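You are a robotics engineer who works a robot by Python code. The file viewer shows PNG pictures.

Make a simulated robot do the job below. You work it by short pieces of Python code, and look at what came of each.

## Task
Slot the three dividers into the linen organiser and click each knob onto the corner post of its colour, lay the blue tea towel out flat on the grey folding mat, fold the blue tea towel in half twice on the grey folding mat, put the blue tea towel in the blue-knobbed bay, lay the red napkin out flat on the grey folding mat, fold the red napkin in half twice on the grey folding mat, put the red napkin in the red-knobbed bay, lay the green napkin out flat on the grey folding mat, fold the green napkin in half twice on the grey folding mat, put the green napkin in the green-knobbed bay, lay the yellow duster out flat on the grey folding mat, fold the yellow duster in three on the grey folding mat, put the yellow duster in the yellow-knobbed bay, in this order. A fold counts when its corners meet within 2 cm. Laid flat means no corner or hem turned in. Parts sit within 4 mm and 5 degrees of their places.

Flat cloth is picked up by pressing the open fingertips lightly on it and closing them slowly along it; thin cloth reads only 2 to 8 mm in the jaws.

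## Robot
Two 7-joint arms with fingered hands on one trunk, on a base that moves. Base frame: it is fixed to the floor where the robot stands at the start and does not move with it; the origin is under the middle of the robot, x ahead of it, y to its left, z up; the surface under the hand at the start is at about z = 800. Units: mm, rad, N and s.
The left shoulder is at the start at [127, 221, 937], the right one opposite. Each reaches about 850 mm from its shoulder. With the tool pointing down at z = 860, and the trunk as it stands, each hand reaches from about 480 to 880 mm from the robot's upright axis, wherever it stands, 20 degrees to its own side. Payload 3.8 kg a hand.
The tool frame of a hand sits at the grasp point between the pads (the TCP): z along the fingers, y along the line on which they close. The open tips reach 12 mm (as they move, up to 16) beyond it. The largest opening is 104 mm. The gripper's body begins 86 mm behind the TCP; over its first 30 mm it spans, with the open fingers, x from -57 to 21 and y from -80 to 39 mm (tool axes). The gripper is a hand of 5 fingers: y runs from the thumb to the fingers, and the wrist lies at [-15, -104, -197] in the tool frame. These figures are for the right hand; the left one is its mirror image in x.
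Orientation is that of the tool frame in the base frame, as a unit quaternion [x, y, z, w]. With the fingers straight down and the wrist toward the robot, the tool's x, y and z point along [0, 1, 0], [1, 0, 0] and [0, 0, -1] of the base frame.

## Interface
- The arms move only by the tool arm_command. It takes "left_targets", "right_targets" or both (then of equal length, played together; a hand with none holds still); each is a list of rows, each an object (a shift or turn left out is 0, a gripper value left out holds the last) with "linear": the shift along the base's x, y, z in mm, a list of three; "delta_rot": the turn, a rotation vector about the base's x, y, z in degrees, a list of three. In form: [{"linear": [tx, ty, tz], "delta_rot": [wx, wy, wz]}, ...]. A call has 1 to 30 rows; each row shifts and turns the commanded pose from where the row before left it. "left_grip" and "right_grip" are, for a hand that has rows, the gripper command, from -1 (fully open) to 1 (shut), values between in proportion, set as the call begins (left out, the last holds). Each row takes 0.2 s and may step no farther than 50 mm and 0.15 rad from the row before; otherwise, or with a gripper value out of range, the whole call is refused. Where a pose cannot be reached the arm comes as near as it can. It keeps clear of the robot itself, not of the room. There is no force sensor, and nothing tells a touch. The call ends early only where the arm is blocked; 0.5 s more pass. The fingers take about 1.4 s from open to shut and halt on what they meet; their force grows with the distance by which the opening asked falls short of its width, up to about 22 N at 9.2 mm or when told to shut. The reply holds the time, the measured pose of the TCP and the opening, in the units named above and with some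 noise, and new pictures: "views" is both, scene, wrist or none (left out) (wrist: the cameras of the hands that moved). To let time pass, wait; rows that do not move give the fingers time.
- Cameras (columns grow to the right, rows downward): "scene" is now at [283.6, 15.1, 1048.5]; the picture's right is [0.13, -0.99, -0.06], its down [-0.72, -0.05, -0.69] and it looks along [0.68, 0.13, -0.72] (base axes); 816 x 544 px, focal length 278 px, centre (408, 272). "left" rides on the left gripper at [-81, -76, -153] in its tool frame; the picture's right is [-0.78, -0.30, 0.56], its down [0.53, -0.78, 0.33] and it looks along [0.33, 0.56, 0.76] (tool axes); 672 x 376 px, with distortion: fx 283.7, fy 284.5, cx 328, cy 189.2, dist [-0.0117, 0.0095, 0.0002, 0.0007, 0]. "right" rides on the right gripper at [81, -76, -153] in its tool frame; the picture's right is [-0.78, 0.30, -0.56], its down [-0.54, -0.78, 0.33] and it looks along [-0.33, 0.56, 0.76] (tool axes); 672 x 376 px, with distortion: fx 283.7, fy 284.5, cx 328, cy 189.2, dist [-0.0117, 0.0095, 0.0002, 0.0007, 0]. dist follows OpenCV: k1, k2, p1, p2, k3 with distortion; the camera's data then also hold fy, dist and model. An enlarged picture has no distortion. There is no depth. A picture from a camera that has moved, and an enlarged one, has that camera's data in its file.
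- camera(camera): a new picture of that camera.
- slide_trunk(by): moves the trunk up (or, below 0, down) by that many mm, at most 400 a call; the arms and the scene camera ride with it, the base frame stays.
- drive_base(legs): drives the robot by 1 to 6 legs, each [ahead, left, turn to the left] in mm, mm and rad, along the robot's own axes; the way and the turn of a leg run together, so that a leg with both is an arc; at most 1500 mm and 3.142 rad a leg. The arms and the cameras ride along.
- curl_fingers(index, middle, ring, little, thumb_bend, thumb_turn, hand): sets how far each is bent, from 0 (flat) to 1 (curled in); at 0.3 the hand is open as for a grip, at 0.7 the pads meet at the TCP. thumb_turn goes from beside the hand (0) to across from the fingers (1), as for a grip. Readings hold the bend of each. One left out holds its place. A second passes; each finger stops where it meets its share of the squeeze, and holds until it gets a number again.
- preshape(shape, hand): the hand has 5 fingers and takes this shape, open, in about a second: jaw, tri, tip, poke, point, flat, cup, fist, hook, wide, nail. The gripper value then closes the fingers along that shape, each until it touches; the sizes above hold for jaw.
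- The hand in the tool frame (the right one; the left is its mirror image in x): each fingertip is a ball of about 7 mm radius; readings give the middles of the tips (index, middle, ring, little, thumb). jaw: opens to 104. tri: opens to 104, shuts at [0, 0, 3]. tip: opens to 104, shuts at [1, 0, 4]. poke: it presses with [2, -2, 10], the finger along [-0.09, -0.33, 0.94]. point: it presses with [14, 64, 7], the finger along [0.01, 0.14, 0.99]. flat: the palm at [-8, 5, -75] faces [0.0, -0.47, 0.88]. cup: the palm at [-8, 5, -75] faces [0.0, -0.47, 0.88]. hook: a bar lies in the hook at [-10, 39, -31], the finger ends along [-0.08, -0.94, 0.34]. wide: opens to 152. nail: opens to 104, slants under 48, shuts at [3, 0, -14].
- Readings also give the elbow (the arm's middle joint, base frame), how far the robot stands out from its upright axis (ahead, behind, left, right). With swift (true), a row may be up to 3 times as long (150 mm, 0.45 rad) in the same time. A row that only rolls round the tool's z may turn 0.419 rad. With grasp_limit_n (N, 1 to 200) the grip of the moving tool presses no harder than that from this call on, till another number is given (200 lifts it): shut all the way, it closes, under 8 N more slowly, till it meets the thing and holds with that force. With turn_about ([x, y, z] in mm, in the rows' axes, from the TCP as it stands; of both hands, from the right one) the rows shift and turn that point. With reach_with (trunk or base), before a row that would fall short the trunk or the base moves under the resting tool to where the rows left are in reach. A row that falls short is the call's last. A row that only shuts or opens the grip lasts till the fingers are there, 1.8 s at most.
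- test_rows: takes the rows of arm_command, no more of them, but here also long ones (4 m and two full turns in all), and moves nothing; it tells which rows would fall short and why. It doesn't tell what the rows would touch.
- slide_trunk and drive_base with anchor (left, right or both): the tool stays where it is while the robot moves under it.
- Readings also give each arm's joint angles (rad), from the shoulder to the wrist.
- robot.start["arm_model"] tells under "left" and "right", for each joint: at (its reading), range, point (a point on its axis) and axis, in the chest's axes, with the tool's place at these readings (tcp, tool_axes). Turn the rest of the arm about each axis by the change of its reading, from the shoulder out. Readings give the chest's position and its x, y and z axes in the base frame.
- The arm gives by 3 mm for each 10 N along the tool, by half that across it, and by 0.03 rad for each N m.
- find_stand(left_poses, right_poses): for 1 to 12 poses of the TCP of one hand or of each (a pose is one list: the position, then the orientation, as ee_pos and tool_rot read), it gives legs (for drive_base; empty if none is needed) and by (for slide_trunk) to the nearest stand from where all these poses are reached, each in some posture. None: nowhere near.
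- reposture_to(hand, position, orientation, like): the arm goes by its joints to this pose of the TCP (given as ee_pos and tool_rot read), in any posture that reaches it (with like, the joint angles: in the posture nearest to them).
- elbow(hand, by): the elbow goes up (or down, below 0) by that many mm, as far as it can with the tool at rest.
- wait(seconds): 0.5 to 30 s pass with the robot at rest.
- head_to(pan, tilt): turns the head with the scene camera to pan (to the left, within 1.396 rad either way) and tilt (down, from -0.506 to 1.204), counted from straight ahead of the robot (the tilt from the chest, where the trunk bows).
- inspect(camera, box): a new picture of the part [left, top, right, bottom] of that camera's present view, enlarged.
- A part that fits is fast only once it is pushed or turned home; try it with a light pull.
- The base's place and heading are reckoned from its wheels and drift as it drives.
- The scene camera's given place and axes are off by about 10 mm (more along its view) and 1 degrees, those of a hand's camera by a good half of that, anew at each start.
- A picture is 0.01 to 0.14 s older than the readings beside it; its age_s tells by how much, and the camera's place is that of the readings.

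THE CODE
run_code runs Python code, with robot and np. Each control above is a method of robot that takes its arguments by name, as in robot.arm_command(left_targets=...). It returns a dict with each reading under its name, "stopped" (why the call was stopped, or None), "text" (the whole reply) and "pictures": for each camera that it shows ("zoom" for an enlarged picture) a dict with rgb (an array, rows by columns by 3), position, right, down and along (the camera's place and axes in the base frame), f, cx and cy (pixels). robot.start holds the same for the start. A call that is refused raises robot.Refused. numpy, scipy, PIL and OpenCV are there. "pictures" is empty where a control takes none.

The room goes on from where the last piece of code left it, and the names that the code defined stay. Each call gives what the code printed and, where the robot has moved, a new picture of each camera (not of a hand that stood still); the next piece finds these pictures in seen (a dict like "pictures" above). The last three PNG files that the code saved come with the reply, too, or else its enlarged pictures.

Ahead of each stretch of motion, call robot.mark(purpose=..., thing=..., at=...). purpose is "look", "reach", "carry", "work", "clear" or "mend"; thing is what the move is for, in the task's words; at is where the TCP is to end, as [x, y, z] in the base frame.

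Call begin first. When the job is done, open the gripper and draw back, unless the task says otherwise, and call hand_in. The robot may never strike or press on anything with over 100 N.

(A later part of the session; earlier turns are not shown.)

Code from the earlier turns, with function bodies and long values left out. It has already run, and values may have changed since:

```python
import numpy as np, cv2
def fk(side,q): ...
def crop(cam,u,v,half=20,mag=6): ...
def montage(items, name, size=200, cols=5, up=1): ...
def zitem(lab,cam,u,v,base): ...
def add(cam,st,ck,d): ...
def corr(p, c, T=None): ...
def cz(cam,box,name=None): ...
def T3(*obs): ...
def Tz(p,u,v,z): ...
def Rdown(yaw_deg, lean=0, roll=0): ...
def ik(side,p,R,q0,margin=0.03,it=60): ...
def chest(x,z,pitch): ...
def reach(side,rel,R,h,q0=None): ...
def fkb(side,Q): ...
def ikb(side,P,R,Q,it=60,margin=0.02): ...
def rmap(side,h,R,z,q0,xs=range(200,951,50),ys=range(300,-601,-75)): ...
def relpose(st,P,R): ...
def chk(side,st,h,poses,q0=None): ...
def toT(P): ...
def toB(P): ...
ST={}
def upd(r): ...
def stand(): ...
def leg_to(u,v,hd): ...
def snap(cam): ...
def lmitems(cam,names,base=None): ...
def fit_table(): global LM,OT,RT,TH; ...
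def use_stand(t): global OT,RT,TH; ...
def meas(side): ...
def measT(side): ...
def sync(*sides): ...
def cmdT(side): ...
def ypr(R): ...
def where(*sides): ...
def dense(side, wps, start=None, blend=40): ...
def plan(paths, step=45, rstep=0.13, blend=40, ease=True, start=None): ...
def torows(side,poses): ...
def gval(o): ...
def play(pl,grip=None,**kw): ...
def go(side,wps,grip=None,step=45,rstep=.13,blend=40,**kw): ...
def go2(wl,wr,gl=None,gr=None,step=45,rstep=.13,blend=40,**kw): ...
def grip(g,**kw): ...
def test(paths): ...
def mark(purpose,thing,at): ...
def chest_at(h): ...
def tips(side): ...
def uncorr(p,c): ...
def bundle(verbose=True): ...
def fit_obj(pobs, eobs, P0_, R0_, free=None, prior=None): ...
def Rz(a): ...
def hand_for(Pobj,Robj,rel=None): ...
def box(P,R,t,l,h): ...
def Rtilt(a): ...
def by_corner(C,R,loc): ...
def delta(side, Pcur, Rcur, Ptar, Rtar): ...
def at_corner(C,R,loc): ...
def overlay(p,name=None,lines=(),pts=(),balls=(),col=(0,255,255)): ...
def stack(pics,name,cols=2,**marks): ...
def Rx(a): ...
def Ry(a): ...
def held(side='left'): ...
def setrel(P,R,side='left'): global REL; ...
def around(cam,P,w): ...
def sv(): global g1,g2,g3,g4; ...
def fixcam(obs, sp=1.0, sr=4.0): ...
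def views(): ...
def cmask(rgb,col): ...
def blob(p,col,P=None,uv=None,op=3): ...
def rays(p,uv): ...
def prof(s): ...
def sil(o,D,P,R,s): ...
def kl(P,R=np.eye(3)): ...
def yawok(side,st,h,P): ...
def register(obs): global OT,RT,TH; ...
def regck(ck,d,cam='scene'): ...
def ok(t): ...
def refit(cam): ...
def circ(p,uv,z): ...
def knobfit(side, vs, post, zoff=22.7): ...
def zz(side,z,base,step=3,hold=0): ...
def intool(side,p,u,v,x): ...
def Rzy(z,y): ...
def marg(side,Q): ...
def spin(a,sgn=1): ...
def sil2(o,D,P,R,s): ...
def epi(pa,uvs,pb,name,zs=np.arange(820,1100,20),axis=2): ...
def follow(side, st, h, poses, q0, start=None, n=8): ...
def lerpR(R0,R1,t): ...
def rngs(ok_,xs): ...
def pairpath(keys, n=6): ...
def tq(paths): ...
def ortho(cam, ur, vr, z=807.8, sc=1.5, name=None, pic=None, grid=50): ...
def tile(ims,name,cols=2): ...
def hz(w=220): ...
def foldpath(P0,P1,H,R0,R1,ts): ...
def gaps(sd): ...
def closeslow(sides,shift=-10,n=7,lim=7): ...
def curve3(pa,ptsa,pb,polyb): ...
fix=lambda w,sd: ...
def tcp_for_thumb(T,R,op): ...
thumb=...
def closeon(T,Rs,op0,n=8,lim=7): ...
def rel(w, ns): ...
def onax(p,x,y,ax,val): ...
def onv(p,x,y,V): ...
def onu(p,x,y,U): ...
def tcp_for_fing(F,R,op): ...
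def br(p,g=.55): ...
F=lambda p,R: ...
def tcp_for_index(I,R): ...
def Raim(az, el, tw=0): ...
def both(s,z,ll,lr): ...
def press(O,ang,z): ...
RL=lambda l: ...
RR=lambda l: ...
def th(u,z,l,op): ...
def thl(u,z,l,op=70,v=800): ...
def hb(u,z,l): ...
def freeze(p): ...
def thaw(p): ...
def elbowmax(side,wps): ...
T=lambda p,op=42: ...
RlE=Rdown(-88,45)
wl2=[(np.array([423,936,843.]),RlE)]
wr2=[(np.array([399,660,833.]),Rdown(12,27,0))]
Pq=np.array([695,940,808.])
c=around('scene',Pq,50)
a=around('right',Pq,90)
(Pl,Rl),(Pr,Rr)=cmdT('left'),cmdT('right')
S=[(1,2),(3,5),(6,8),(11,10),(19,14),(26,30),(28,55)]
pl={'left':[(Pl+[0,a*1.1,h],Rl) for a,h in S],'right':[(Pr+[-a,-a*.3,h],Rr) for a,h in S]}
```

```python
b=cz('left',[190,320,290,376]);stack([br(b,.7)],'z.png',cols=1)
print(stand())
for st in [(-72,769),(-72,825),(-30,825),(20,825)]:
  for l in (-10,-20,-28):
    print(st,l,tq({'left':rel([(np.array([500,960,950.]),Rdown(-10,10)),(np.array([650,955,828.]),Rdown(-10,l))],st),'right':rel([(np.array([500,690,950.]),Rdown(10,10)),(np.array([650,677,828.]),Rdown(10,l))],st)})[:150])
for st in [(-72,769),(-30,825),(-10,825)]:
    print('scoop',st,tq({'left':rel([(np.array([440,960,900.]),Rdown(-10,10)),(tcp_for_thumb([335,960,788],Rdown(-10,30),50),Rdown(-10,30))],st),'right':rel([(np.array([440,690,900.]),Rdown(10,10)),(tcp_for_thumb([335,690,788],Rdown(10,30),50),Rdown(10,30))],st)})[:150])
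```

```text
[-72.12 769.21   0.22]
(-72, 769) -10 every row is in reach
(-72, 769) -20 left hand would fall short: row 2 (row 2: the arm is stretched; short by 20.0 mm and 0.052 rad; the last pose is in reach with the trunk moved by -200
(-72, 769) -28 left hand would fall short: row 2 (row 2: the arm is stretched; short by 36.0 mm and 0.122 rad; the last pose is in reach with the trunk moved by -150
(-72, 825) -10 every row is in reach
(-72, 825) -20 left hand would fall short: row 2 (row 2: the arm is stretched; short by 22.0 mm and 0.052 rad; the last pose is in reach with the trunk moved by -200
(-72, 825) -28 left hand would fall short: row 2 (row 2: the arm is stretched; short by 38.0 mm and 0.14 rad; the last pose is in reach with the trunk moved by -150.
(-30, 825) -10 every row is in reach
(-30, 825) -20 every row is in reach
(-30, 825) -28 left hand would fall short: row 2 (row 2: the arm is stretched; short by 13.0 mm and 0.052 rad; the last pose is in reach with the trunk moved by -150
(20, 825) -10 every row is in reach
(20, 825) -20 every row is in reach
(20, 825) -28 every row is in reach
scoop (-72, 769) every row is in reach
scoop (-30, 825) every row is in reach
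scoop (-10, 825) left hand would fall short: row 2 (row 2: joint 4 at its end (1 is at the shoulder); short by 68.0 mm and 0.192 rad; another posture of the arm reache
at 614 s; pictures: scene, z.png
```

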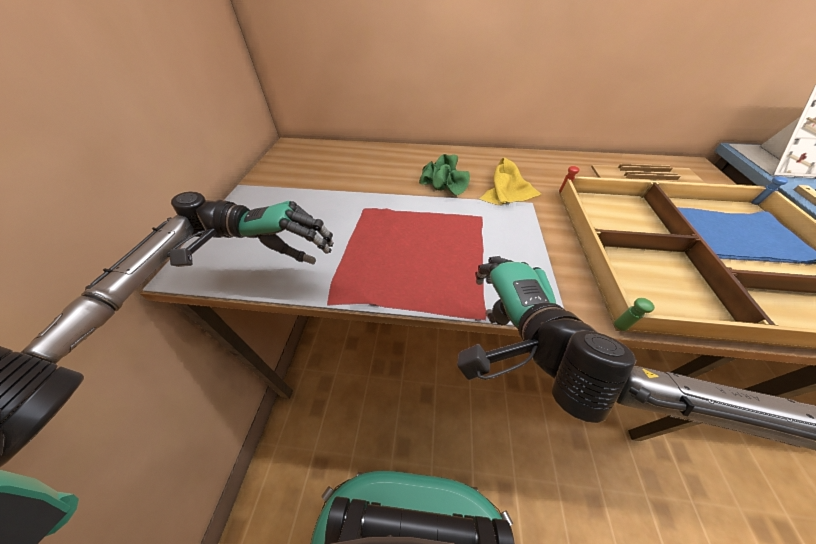

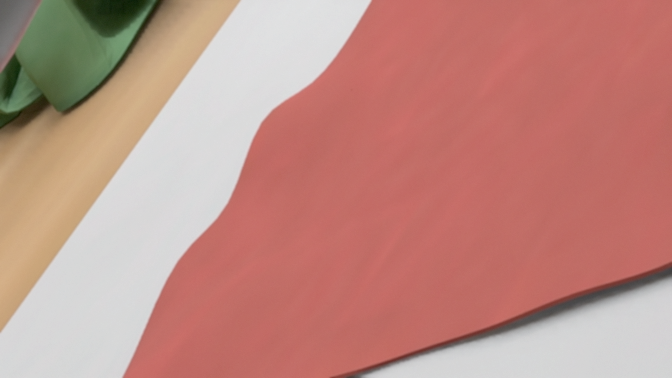

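```python
RL=lambda l,y=-10,ro=0:Rdown(y,l,-ro);RR=lambda l,y=-10,ro=0:Rdown(-y,l,ro)
def pr(u,z,vl=950,vr=701): return (np.array([u,vl,z],float),RL(-1.5)),(np.array([u,vr,z],float),RR(-1.5))
A=pr(428,850);B=pr(428,816.5);C=pr(404,816.5)
wl=[(np.array([440,975,895.]),Rdown(-50,22)),A[0],B[0]];wr=[(np.array([405,692,885.]),RR(12)),A[1],B[1]]
print(tq({'left':wl+[C[0]],'right':wr+[C[1]]}),elbowmax('left',wl).max())
mark('reach','red napkin',B[1][0])
r=go2(wl,wr,gl=50,gr=50,step=35,blend=20)
print(measT('left')[0],measT('right')[0])
mark('work','red napkin',C[1][0])
r=go2([C[0]],[C[1]],step=10)
print(measT('left')[0],measT('right')[0],ST['stands out'])
stack([br(p,.7) for p in hz(360)],'z.png',cols=2)
im,raw,f=ortho('scene',(310,750),(600,1040),sc=2,name='o1.png')
```

```text
every row is in reach 494.0
[427.7  953.08 819.5 ] [426.68 700.9  817.5 ]
[407.06 949.75 819.  ] [405.29 699.34 818.4 ] [546.0, 355.0, 535.0, 468.0]
at 619 s; pictures: scene, right, left, z.png, o1.png
```

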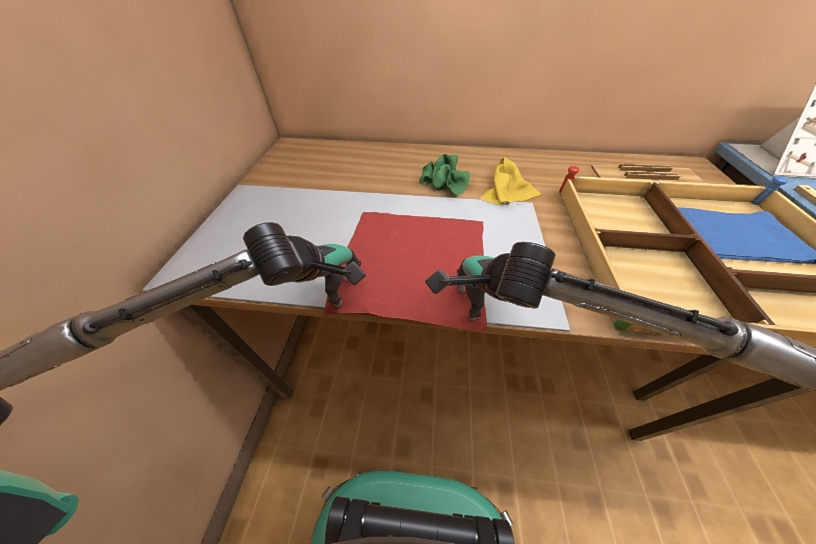

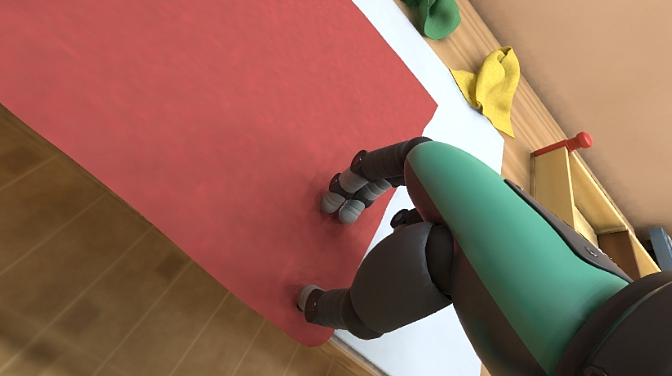

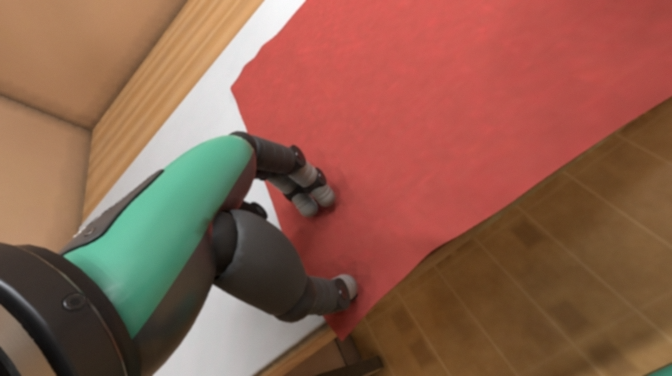

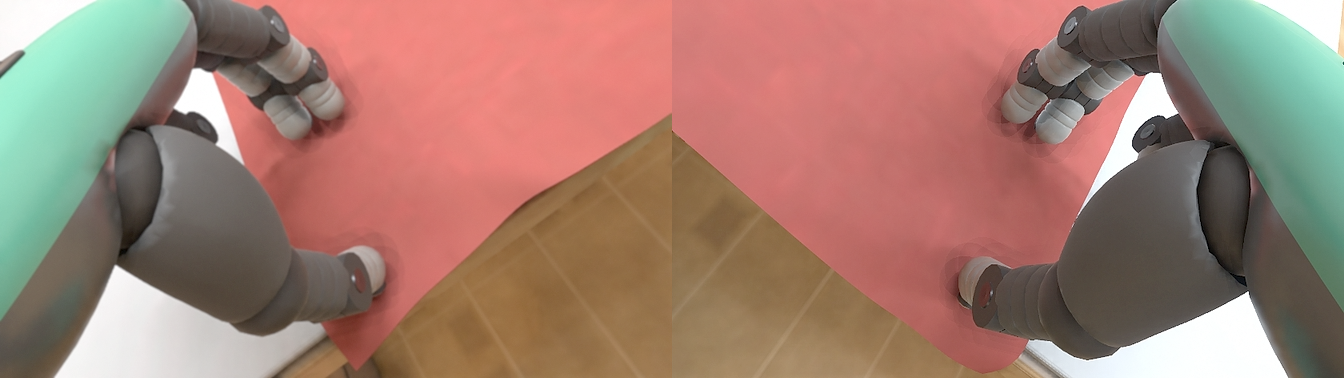

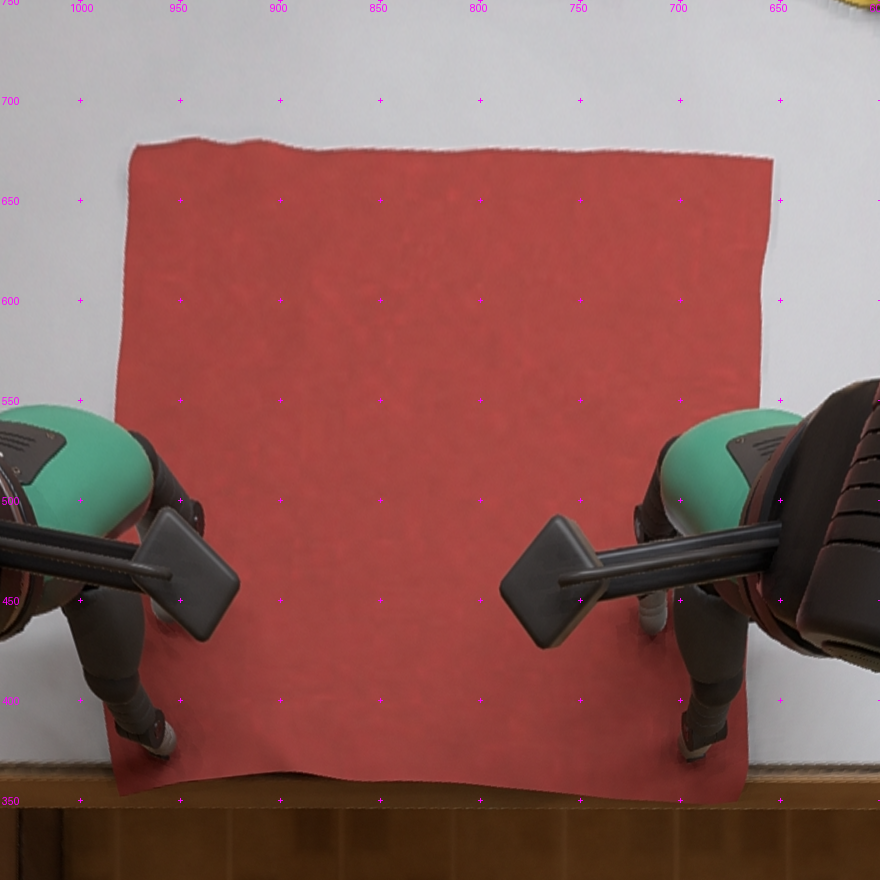

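```python
vl,vr=959,691
def th(u,z,l,op=60): return (tcp_for_thumb([u,vl,z],RL(l),op),RL(l)),(tcp_for_thumb([u,vr,z],RR(l),op),RR(l))
Dl=(np.array([395,950,816.5]),RL(-1.5));Dr=(np.array([401,701,816.5]),RR(-1.5))
Wp=[th(325,818,18),th(322,786,35),th(350,783,35)]
wl=[(Dl[0]+[0,0,18],Dl[1])]+[a for a,b in Wp];wr=[(Dr[0]+[0,0,18],Dr[1])]+[b for a,b in Wp]
print(tq({'left':[Dl]+wl,'right':[Dr]+wr}))
r=go2([Dl],[Dr],step=10)
mark('reach','red napkin',wr[-1][0])
r=go2(wl,wr,gl=None,gr=None,step=26,blend=10) if False else None
r=go2(wl[:1],wr[:1],step=20)
r=go2(wl[1:],wr[1:],gl=60,gr=60,step=26,blend=10)
print(np.round(thumb('left'),1),np.round(thumb('right'),1))
p=hz(260);stack([br(q,.7) for q in p],'z.png',cols=2)
```

```text
every row is in reach
[350.9 960.  783. ] [351.1 691.5 784.5]
at 623 s; pictures: scene, right, left, z.png
```

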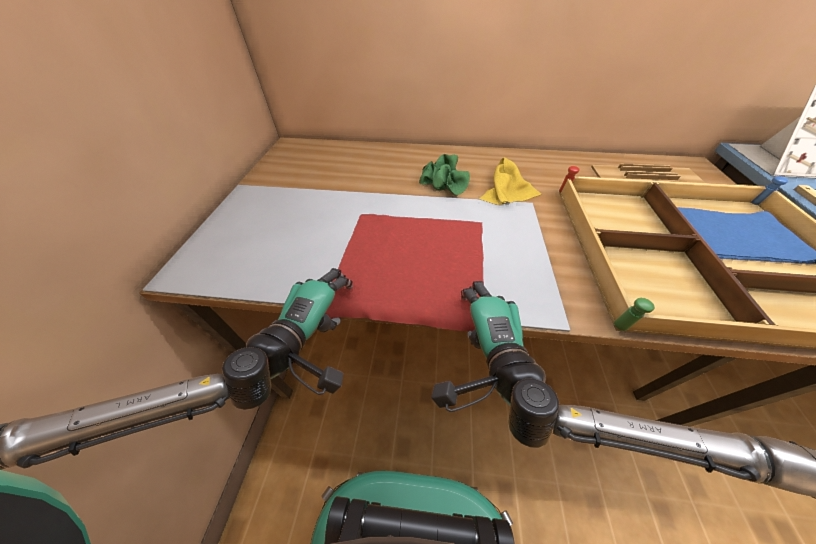

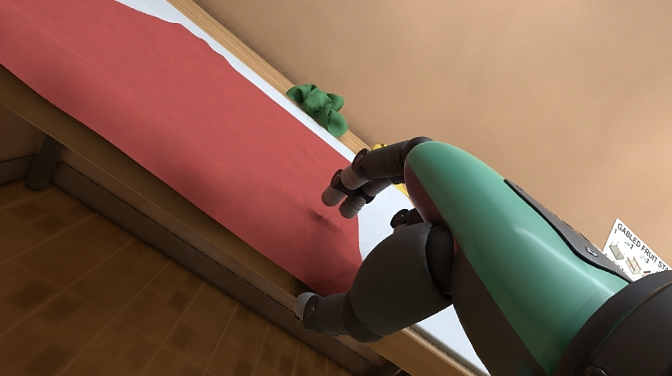

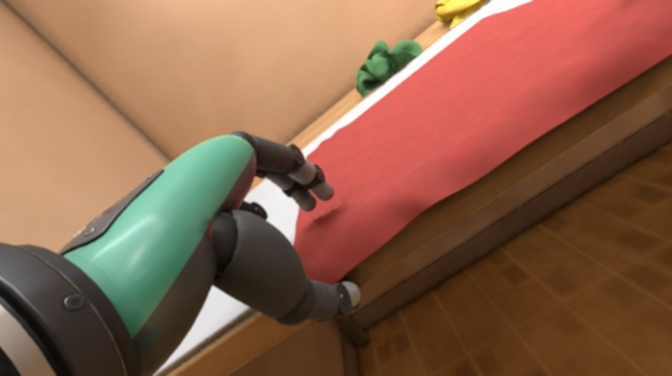

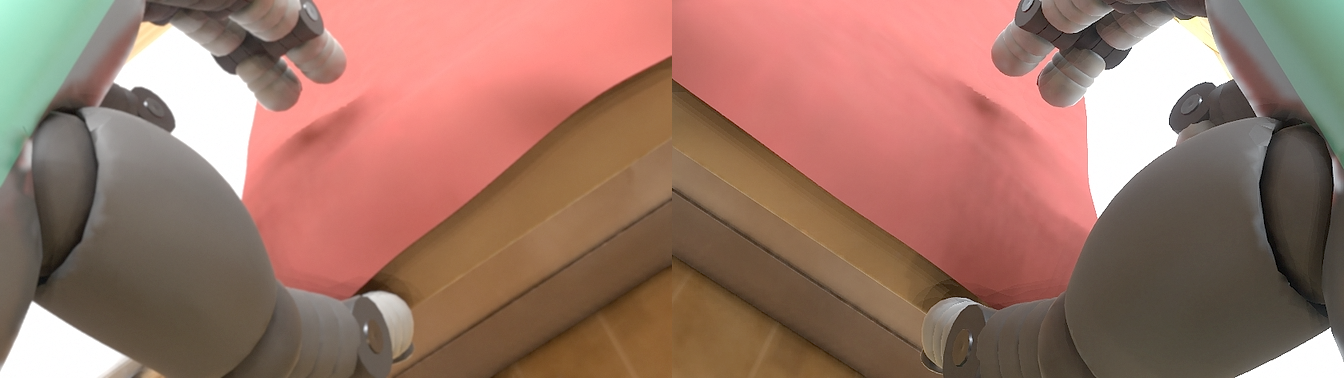

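```python
Wp=[th(351.5,800,33),th(354,813,30),th(364,820,27)]
r=go2([a for a,b in Wp],[b for a,b in Wp],step=12,blend=4)
p0=hz(260)
r=closeon({'left':[367,vl,822],'right':[367,vr,822]},{'left':RL(27),'right':RR(27)},60,n=8,lim=12)
r=play({s:[cmdT(s)]*3 for s in ('left','right')})
print(gaps('left'),gaps('right'))
stack([br(q,.7) for q in p0+hz(200)],'z.png',cols=2)
```

```text
[13.3 14.1] [14.5 13.1]
at 628 s; pictures: scene, right, left, z.png
```

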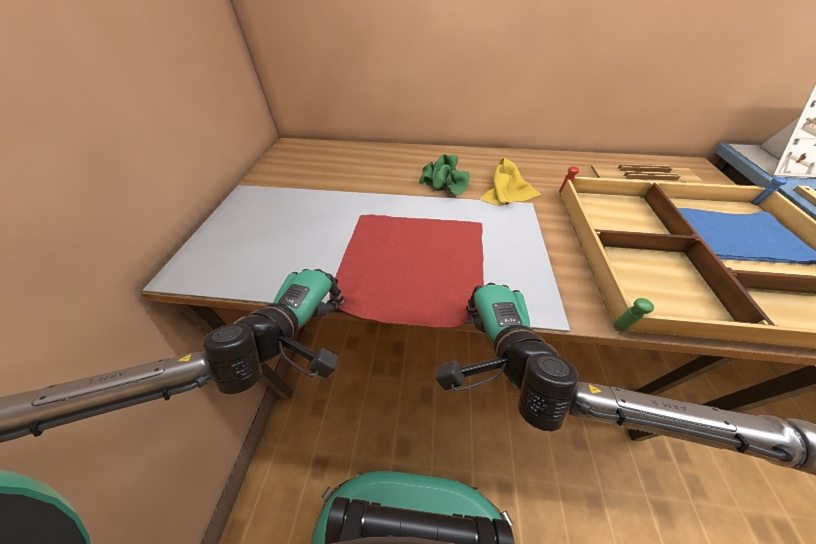

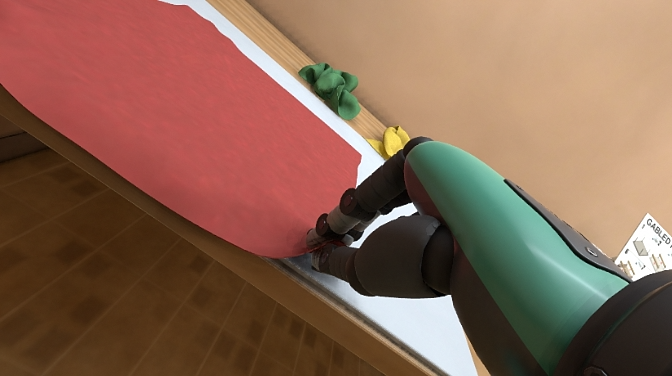

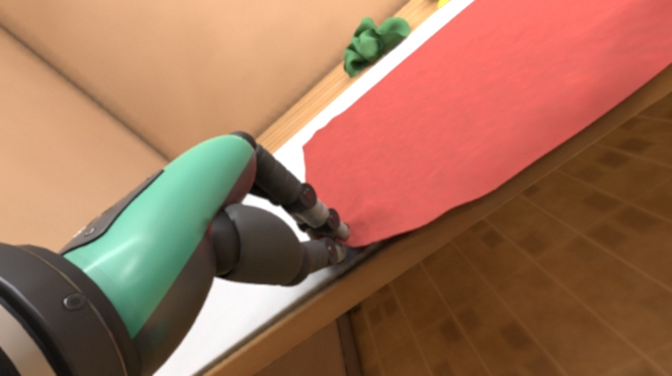

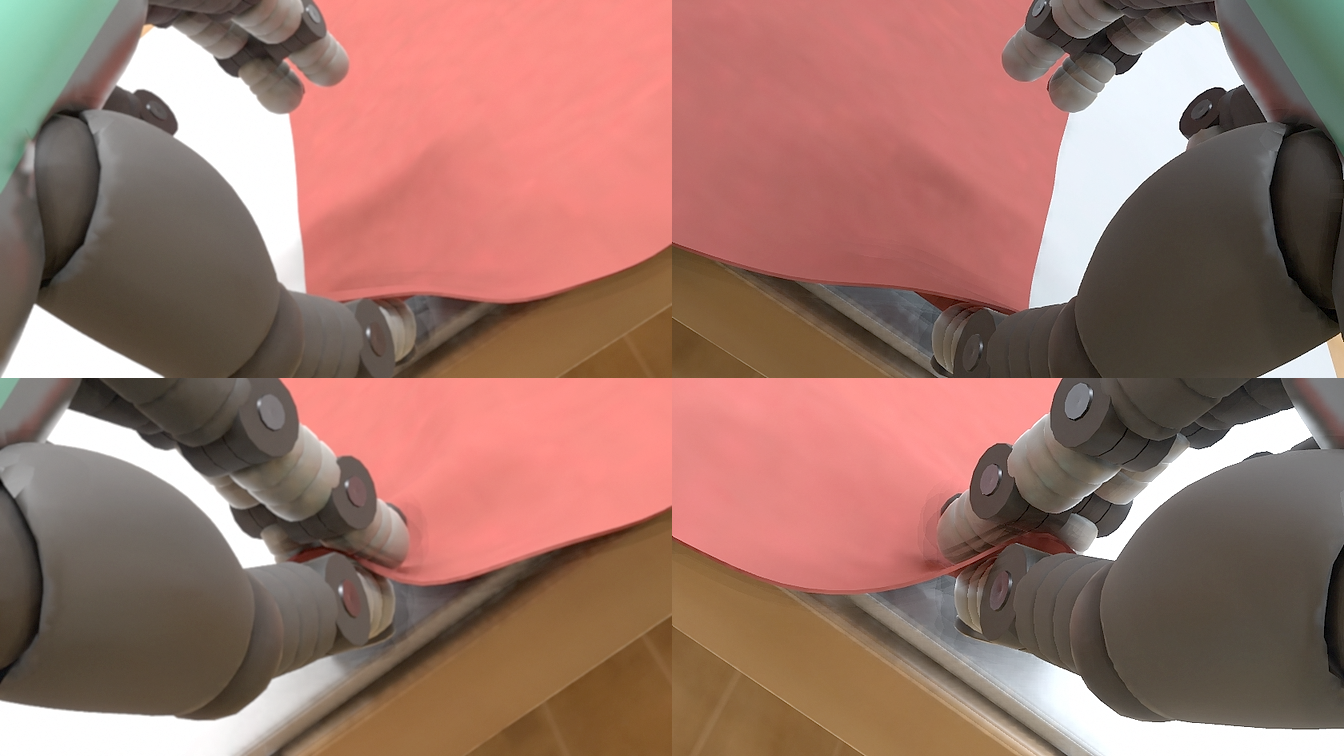

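```python
def hb(u,z,l,t,y=-10): return (np.array([u,958-6*t,z],float),RL(l,y)),(np.array([u,692-14*t,z],float),RR(l,y))
W=[hb(400,858,25,.1),hb(455,910,18,.3),hb(512,955,8,.5),hb(545,936,2,.62)]
wl=[a for a,b in W];wr=[b for a,b in W]
print(tq({'left':wl,'right':wr}))
mark('work','red napkin',[650,678,828])
r=go2(wl,wr,step=24,blend=25)
print(gaps('left'),gaps('right'))
stack([br(q,.7) for q in hz(400)],'z.png',cols=2)
im,raw,f=ortho('scene',(420,760),(600,1040),sc=2,name='o1.png')
```

```text
every row is in reach
[13.1 12.6] [14.5 13.1]
at 631 s; pictures: scene, right, left, z.png, o1.png
```

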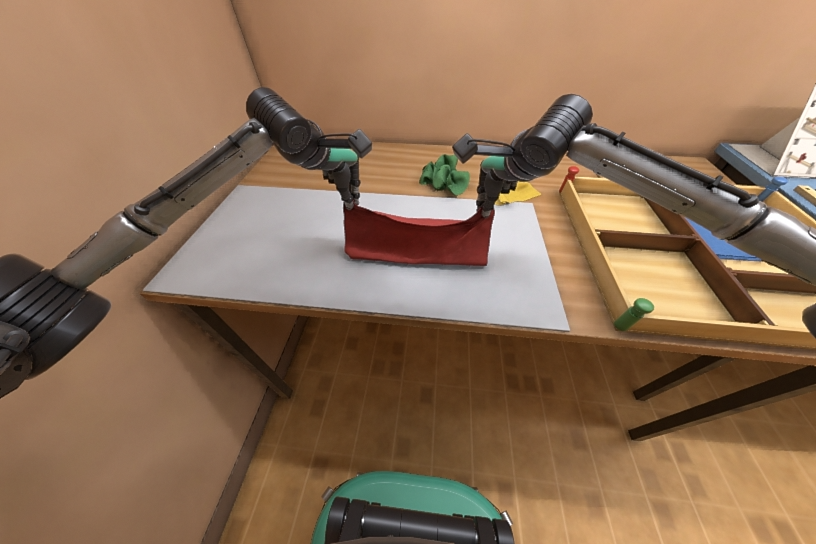

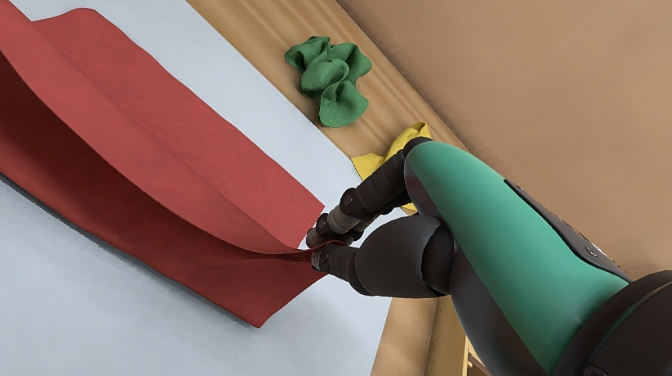

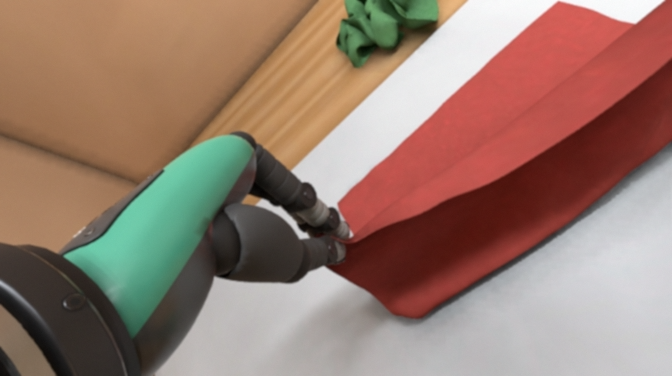

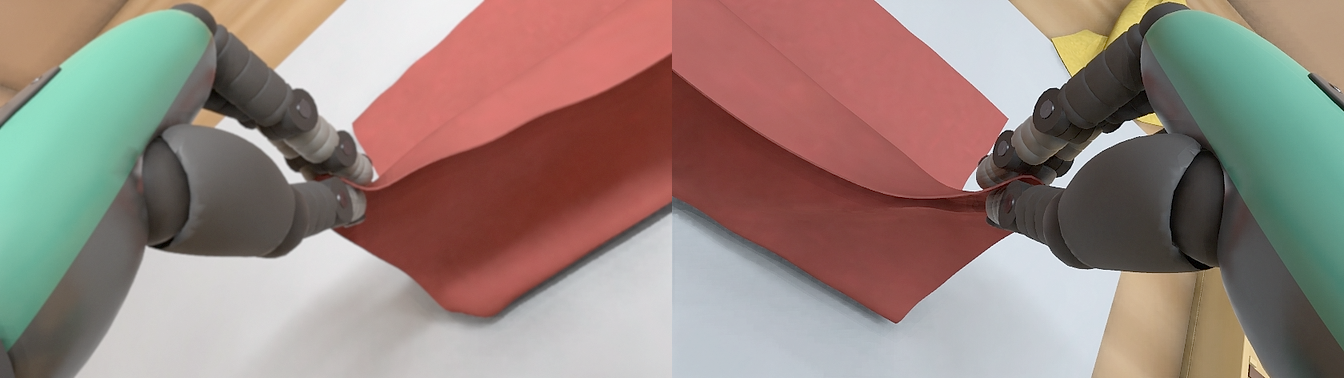

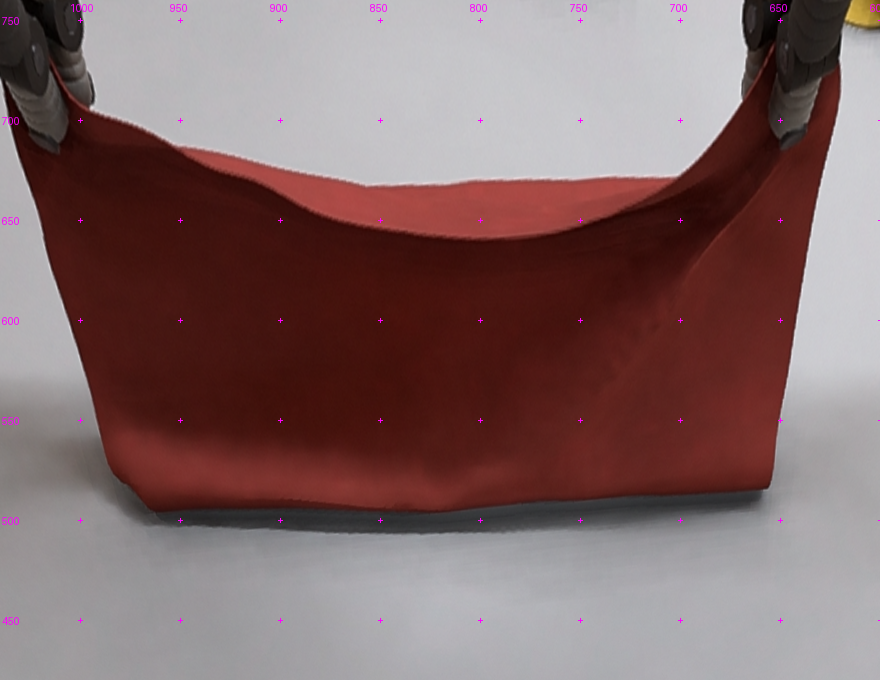

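```python
L,R_=snap('left'),snap('right');p=hz(400)
print('far left',Tz(p[0],352,123,807.5),Tz(R_,88,9,809),T3((p[0],352,123),(R_,88,9)))
print('far right',Tz(p[1],336,118,807.5),Tz(L,561,1,807.5),T3((p[1],336,118),(L,561,1)))
c=around('scene',cmdT('left')[0],70);c2=around('scene',cmdT('right')[0],70)
stack([br(c,.6),br(c2,.6)]+[br(q,.6) for q in hz(140)],'z.png',cols=2)
```

```text
far left [662.29 974.4  807.5 ] [656.37 973.73 809.  ] (array([656.9 , 972.73, 811.48]), [1.9, 1.9])
far right [669.9  655.37 807.5 ] [667.49 653.97 807.5 ] (array([665.38, 657.  , 811.77]), [1.0, 1.0])
at 631 s; pictures: z.png
```

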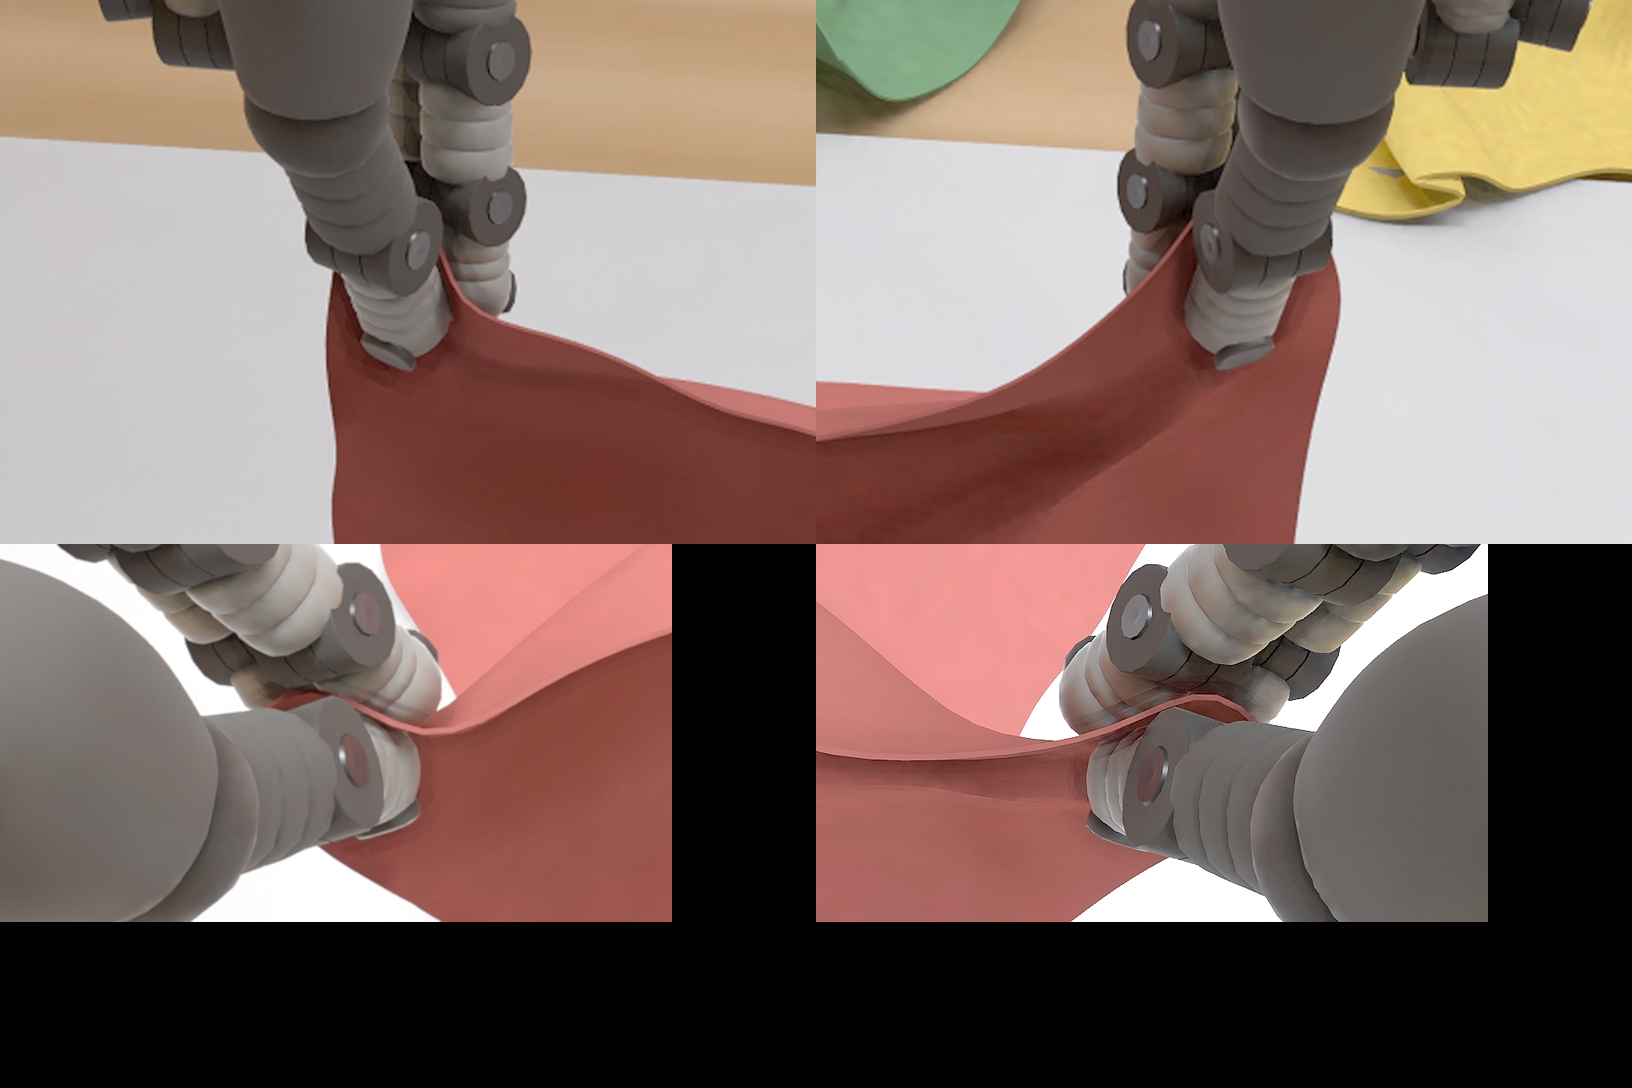

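```python
def hb(d,z,l): return (np.array([644-d,959,z],float),RL(l)),(np.array([649-d,673,z],float),RR(l))
W=[hb(88,922,-2),hb(45,878,-8),hb(16,846,-12),hb(2,828,-12)]
wl=[a for a,b in W];wr=[b for a,b in W]
print(tq({'left':wl,'right':wr}))
r=go2(wl,wr,step=20,blend=15)
print(gaps('left'),gaps('right'))
stack([br(q,.7) for q in hz(300)],'z.png',cols=2)
im,raw,f=ortho('scene',(460,760),(600,1040),z=809,sc=2,name='o1.png')
```

```text
every row is in reach
[11.7 13.2] [12.6 13. ]
at 635 s; pictures: scene, right, left, z.png, o1.png
```

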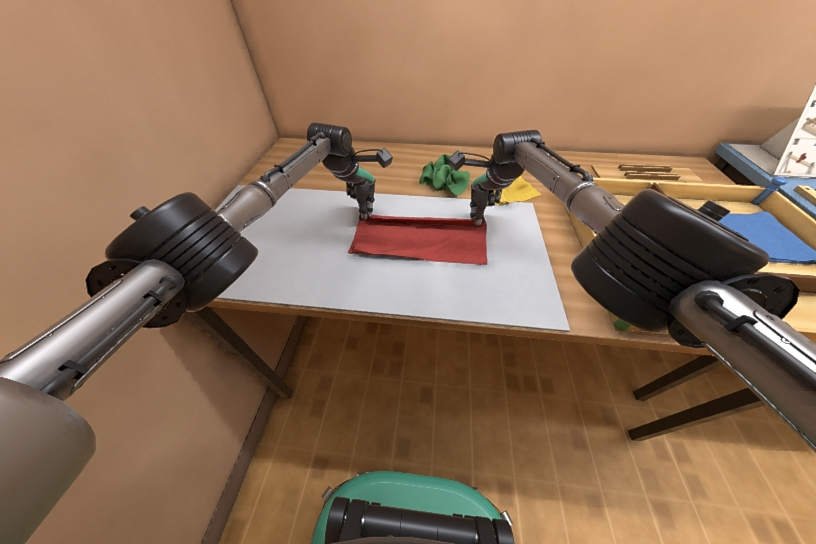

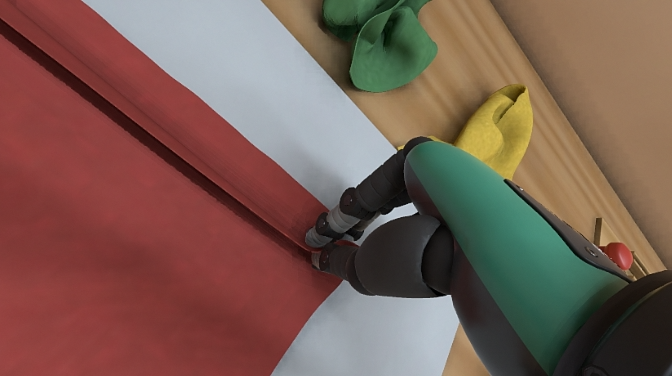

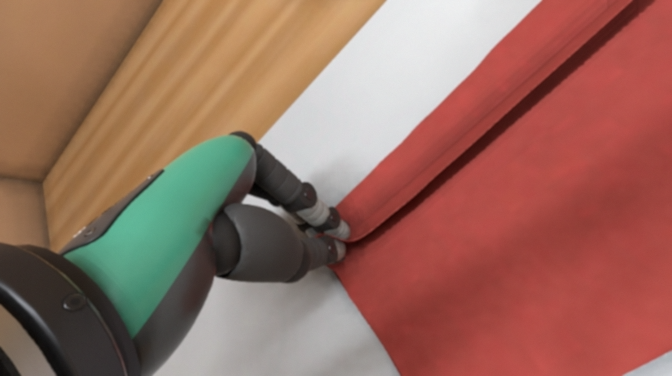

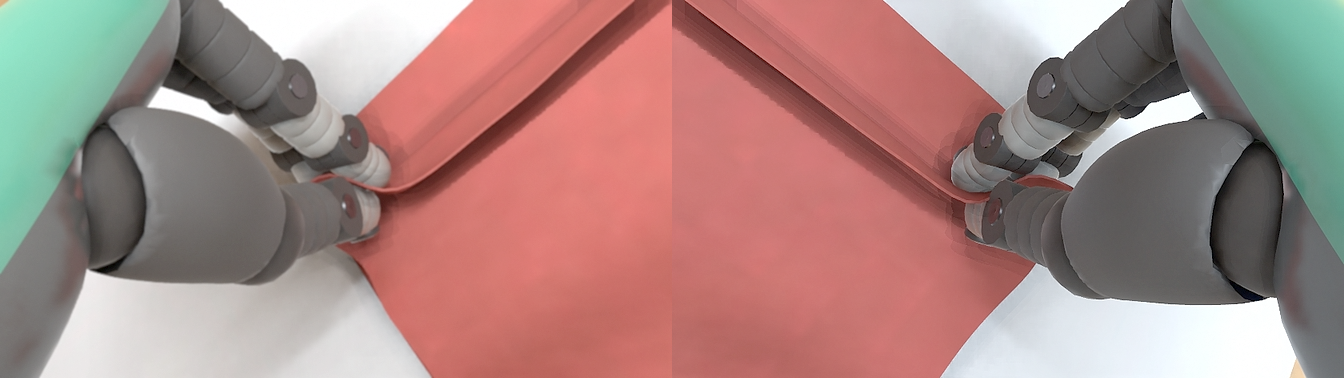

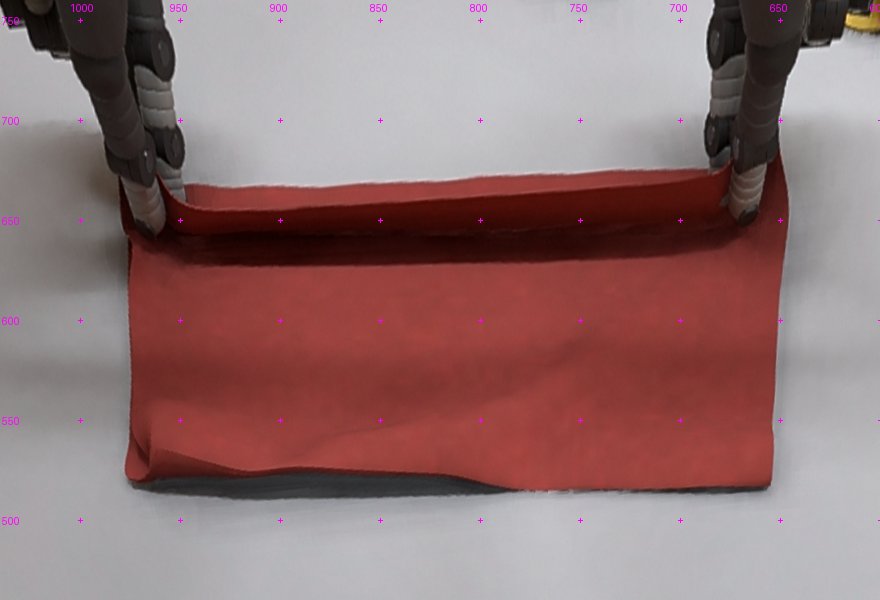

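```python
for l in (-20,-16,-12,-8):
    wl=[(np.array([643,957,829.]),RL(l,28))];wr=[(np.array([648,675,829.]),RR(l,28))]
    t=tq({'left':wl,'right':wr});print(l,t[:120])
    if t.startswith('every'): break
r=go2(wl,wr,step=20,rstep=.12)
print(gaps('left'),gaps('right'))
stack([br(q,.7) for q in hz(300)],'z.png',cols=2)
im,raw,f=ortho('scene',(460,760),(600,1040),z=809,sc=2,name='o1.png')
```

```text
-20 left hand would fall short: row 1 (row 1: the arm is stretched; short by 3.0 mm and 0.297 rad; the last pose is in reach
-16 right hand would fall short: row 1 (row 1: the arm is stretched; short by 3.0 mm and 0.681 rad; the last pose is in reac
-12 right hand would fall short: row 1 (row 1: the arm is stretched; short by 3.0 mm and 0.279 rad; the last pose is in reac
-8 every row is in reach
[11.7 13.2] [12.6 13.3]
at 643 s; pictures: scene, right, left, z.png, o1.png
```

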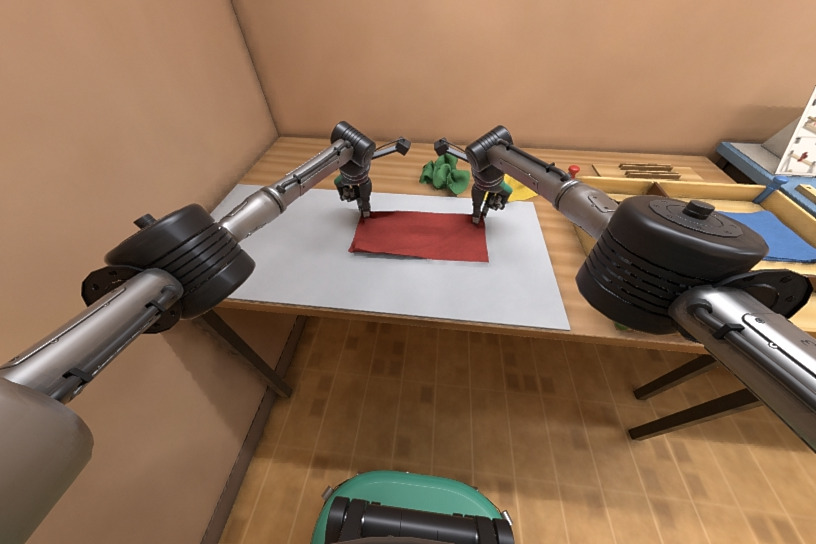

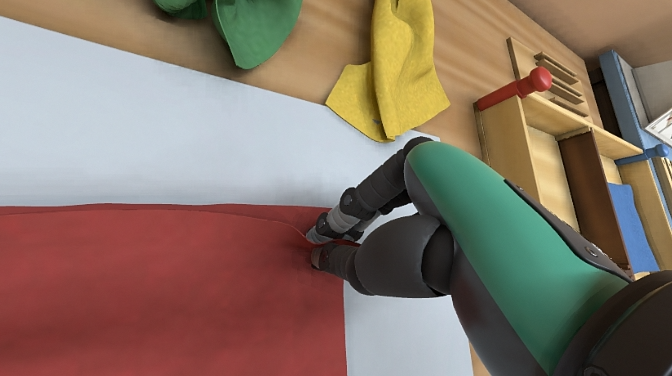

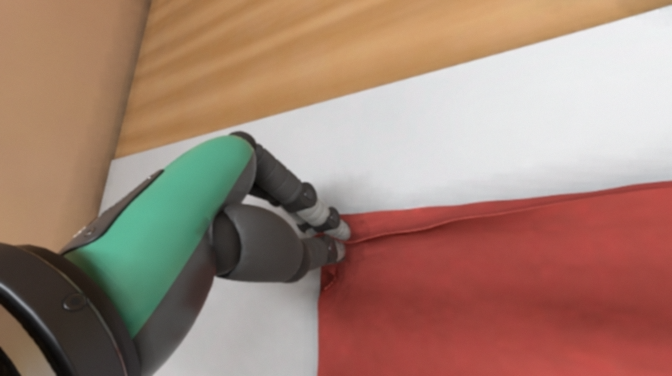

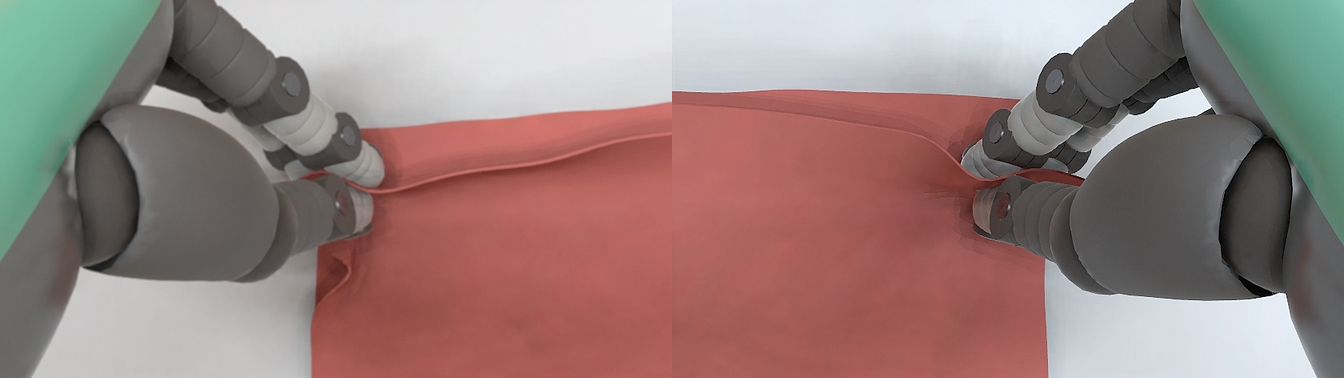

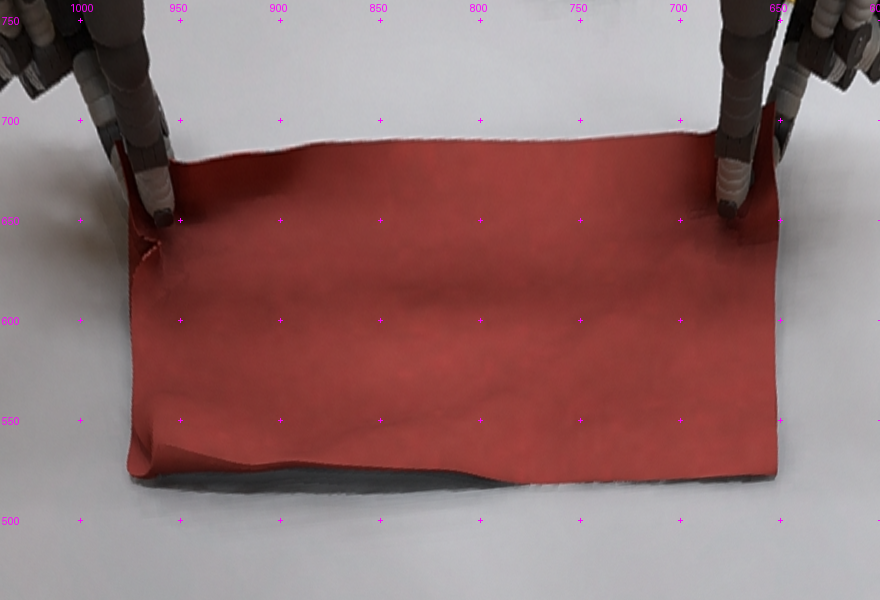

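```python
(Pl,Rl),(Pr,Rr)=cmdT('left'),cmdT('right')
mark('clear','red napkin',Pr+[-30,0,70])
S=[(0,2),(0,5),(0,8),(0,11),(0,15),(3,30),(12,50),(30,70)]
pl={'left':[(Pl+[-a,0,h],lerpR(Rl,RL(-1.5,10),max(0,(h-15)/55))) for a,h in S],'right':[(Pr+[-a,0,h],lerpR(Rr,RR(-1.5,10),max(0,(h-15)/55))) for a,h in S]}
r=play(pl,{'left':54,'right':54},grasp_limit_n=200)
stack([br(around('left',np.array([660,965,808.]),200),.7),br(around('right',np.array([660,665,808.]),200),.7),br(around('scene',np.array([530,950,812.]),70),.7)],'z.png',cols=2)
im,raw,f=ortho('scene',(460,760),(600,1040),z=809,sc=2,name='o1.png')
```

```text
at 646 s; pictures: scene, right, left, z.png, o1.png
```

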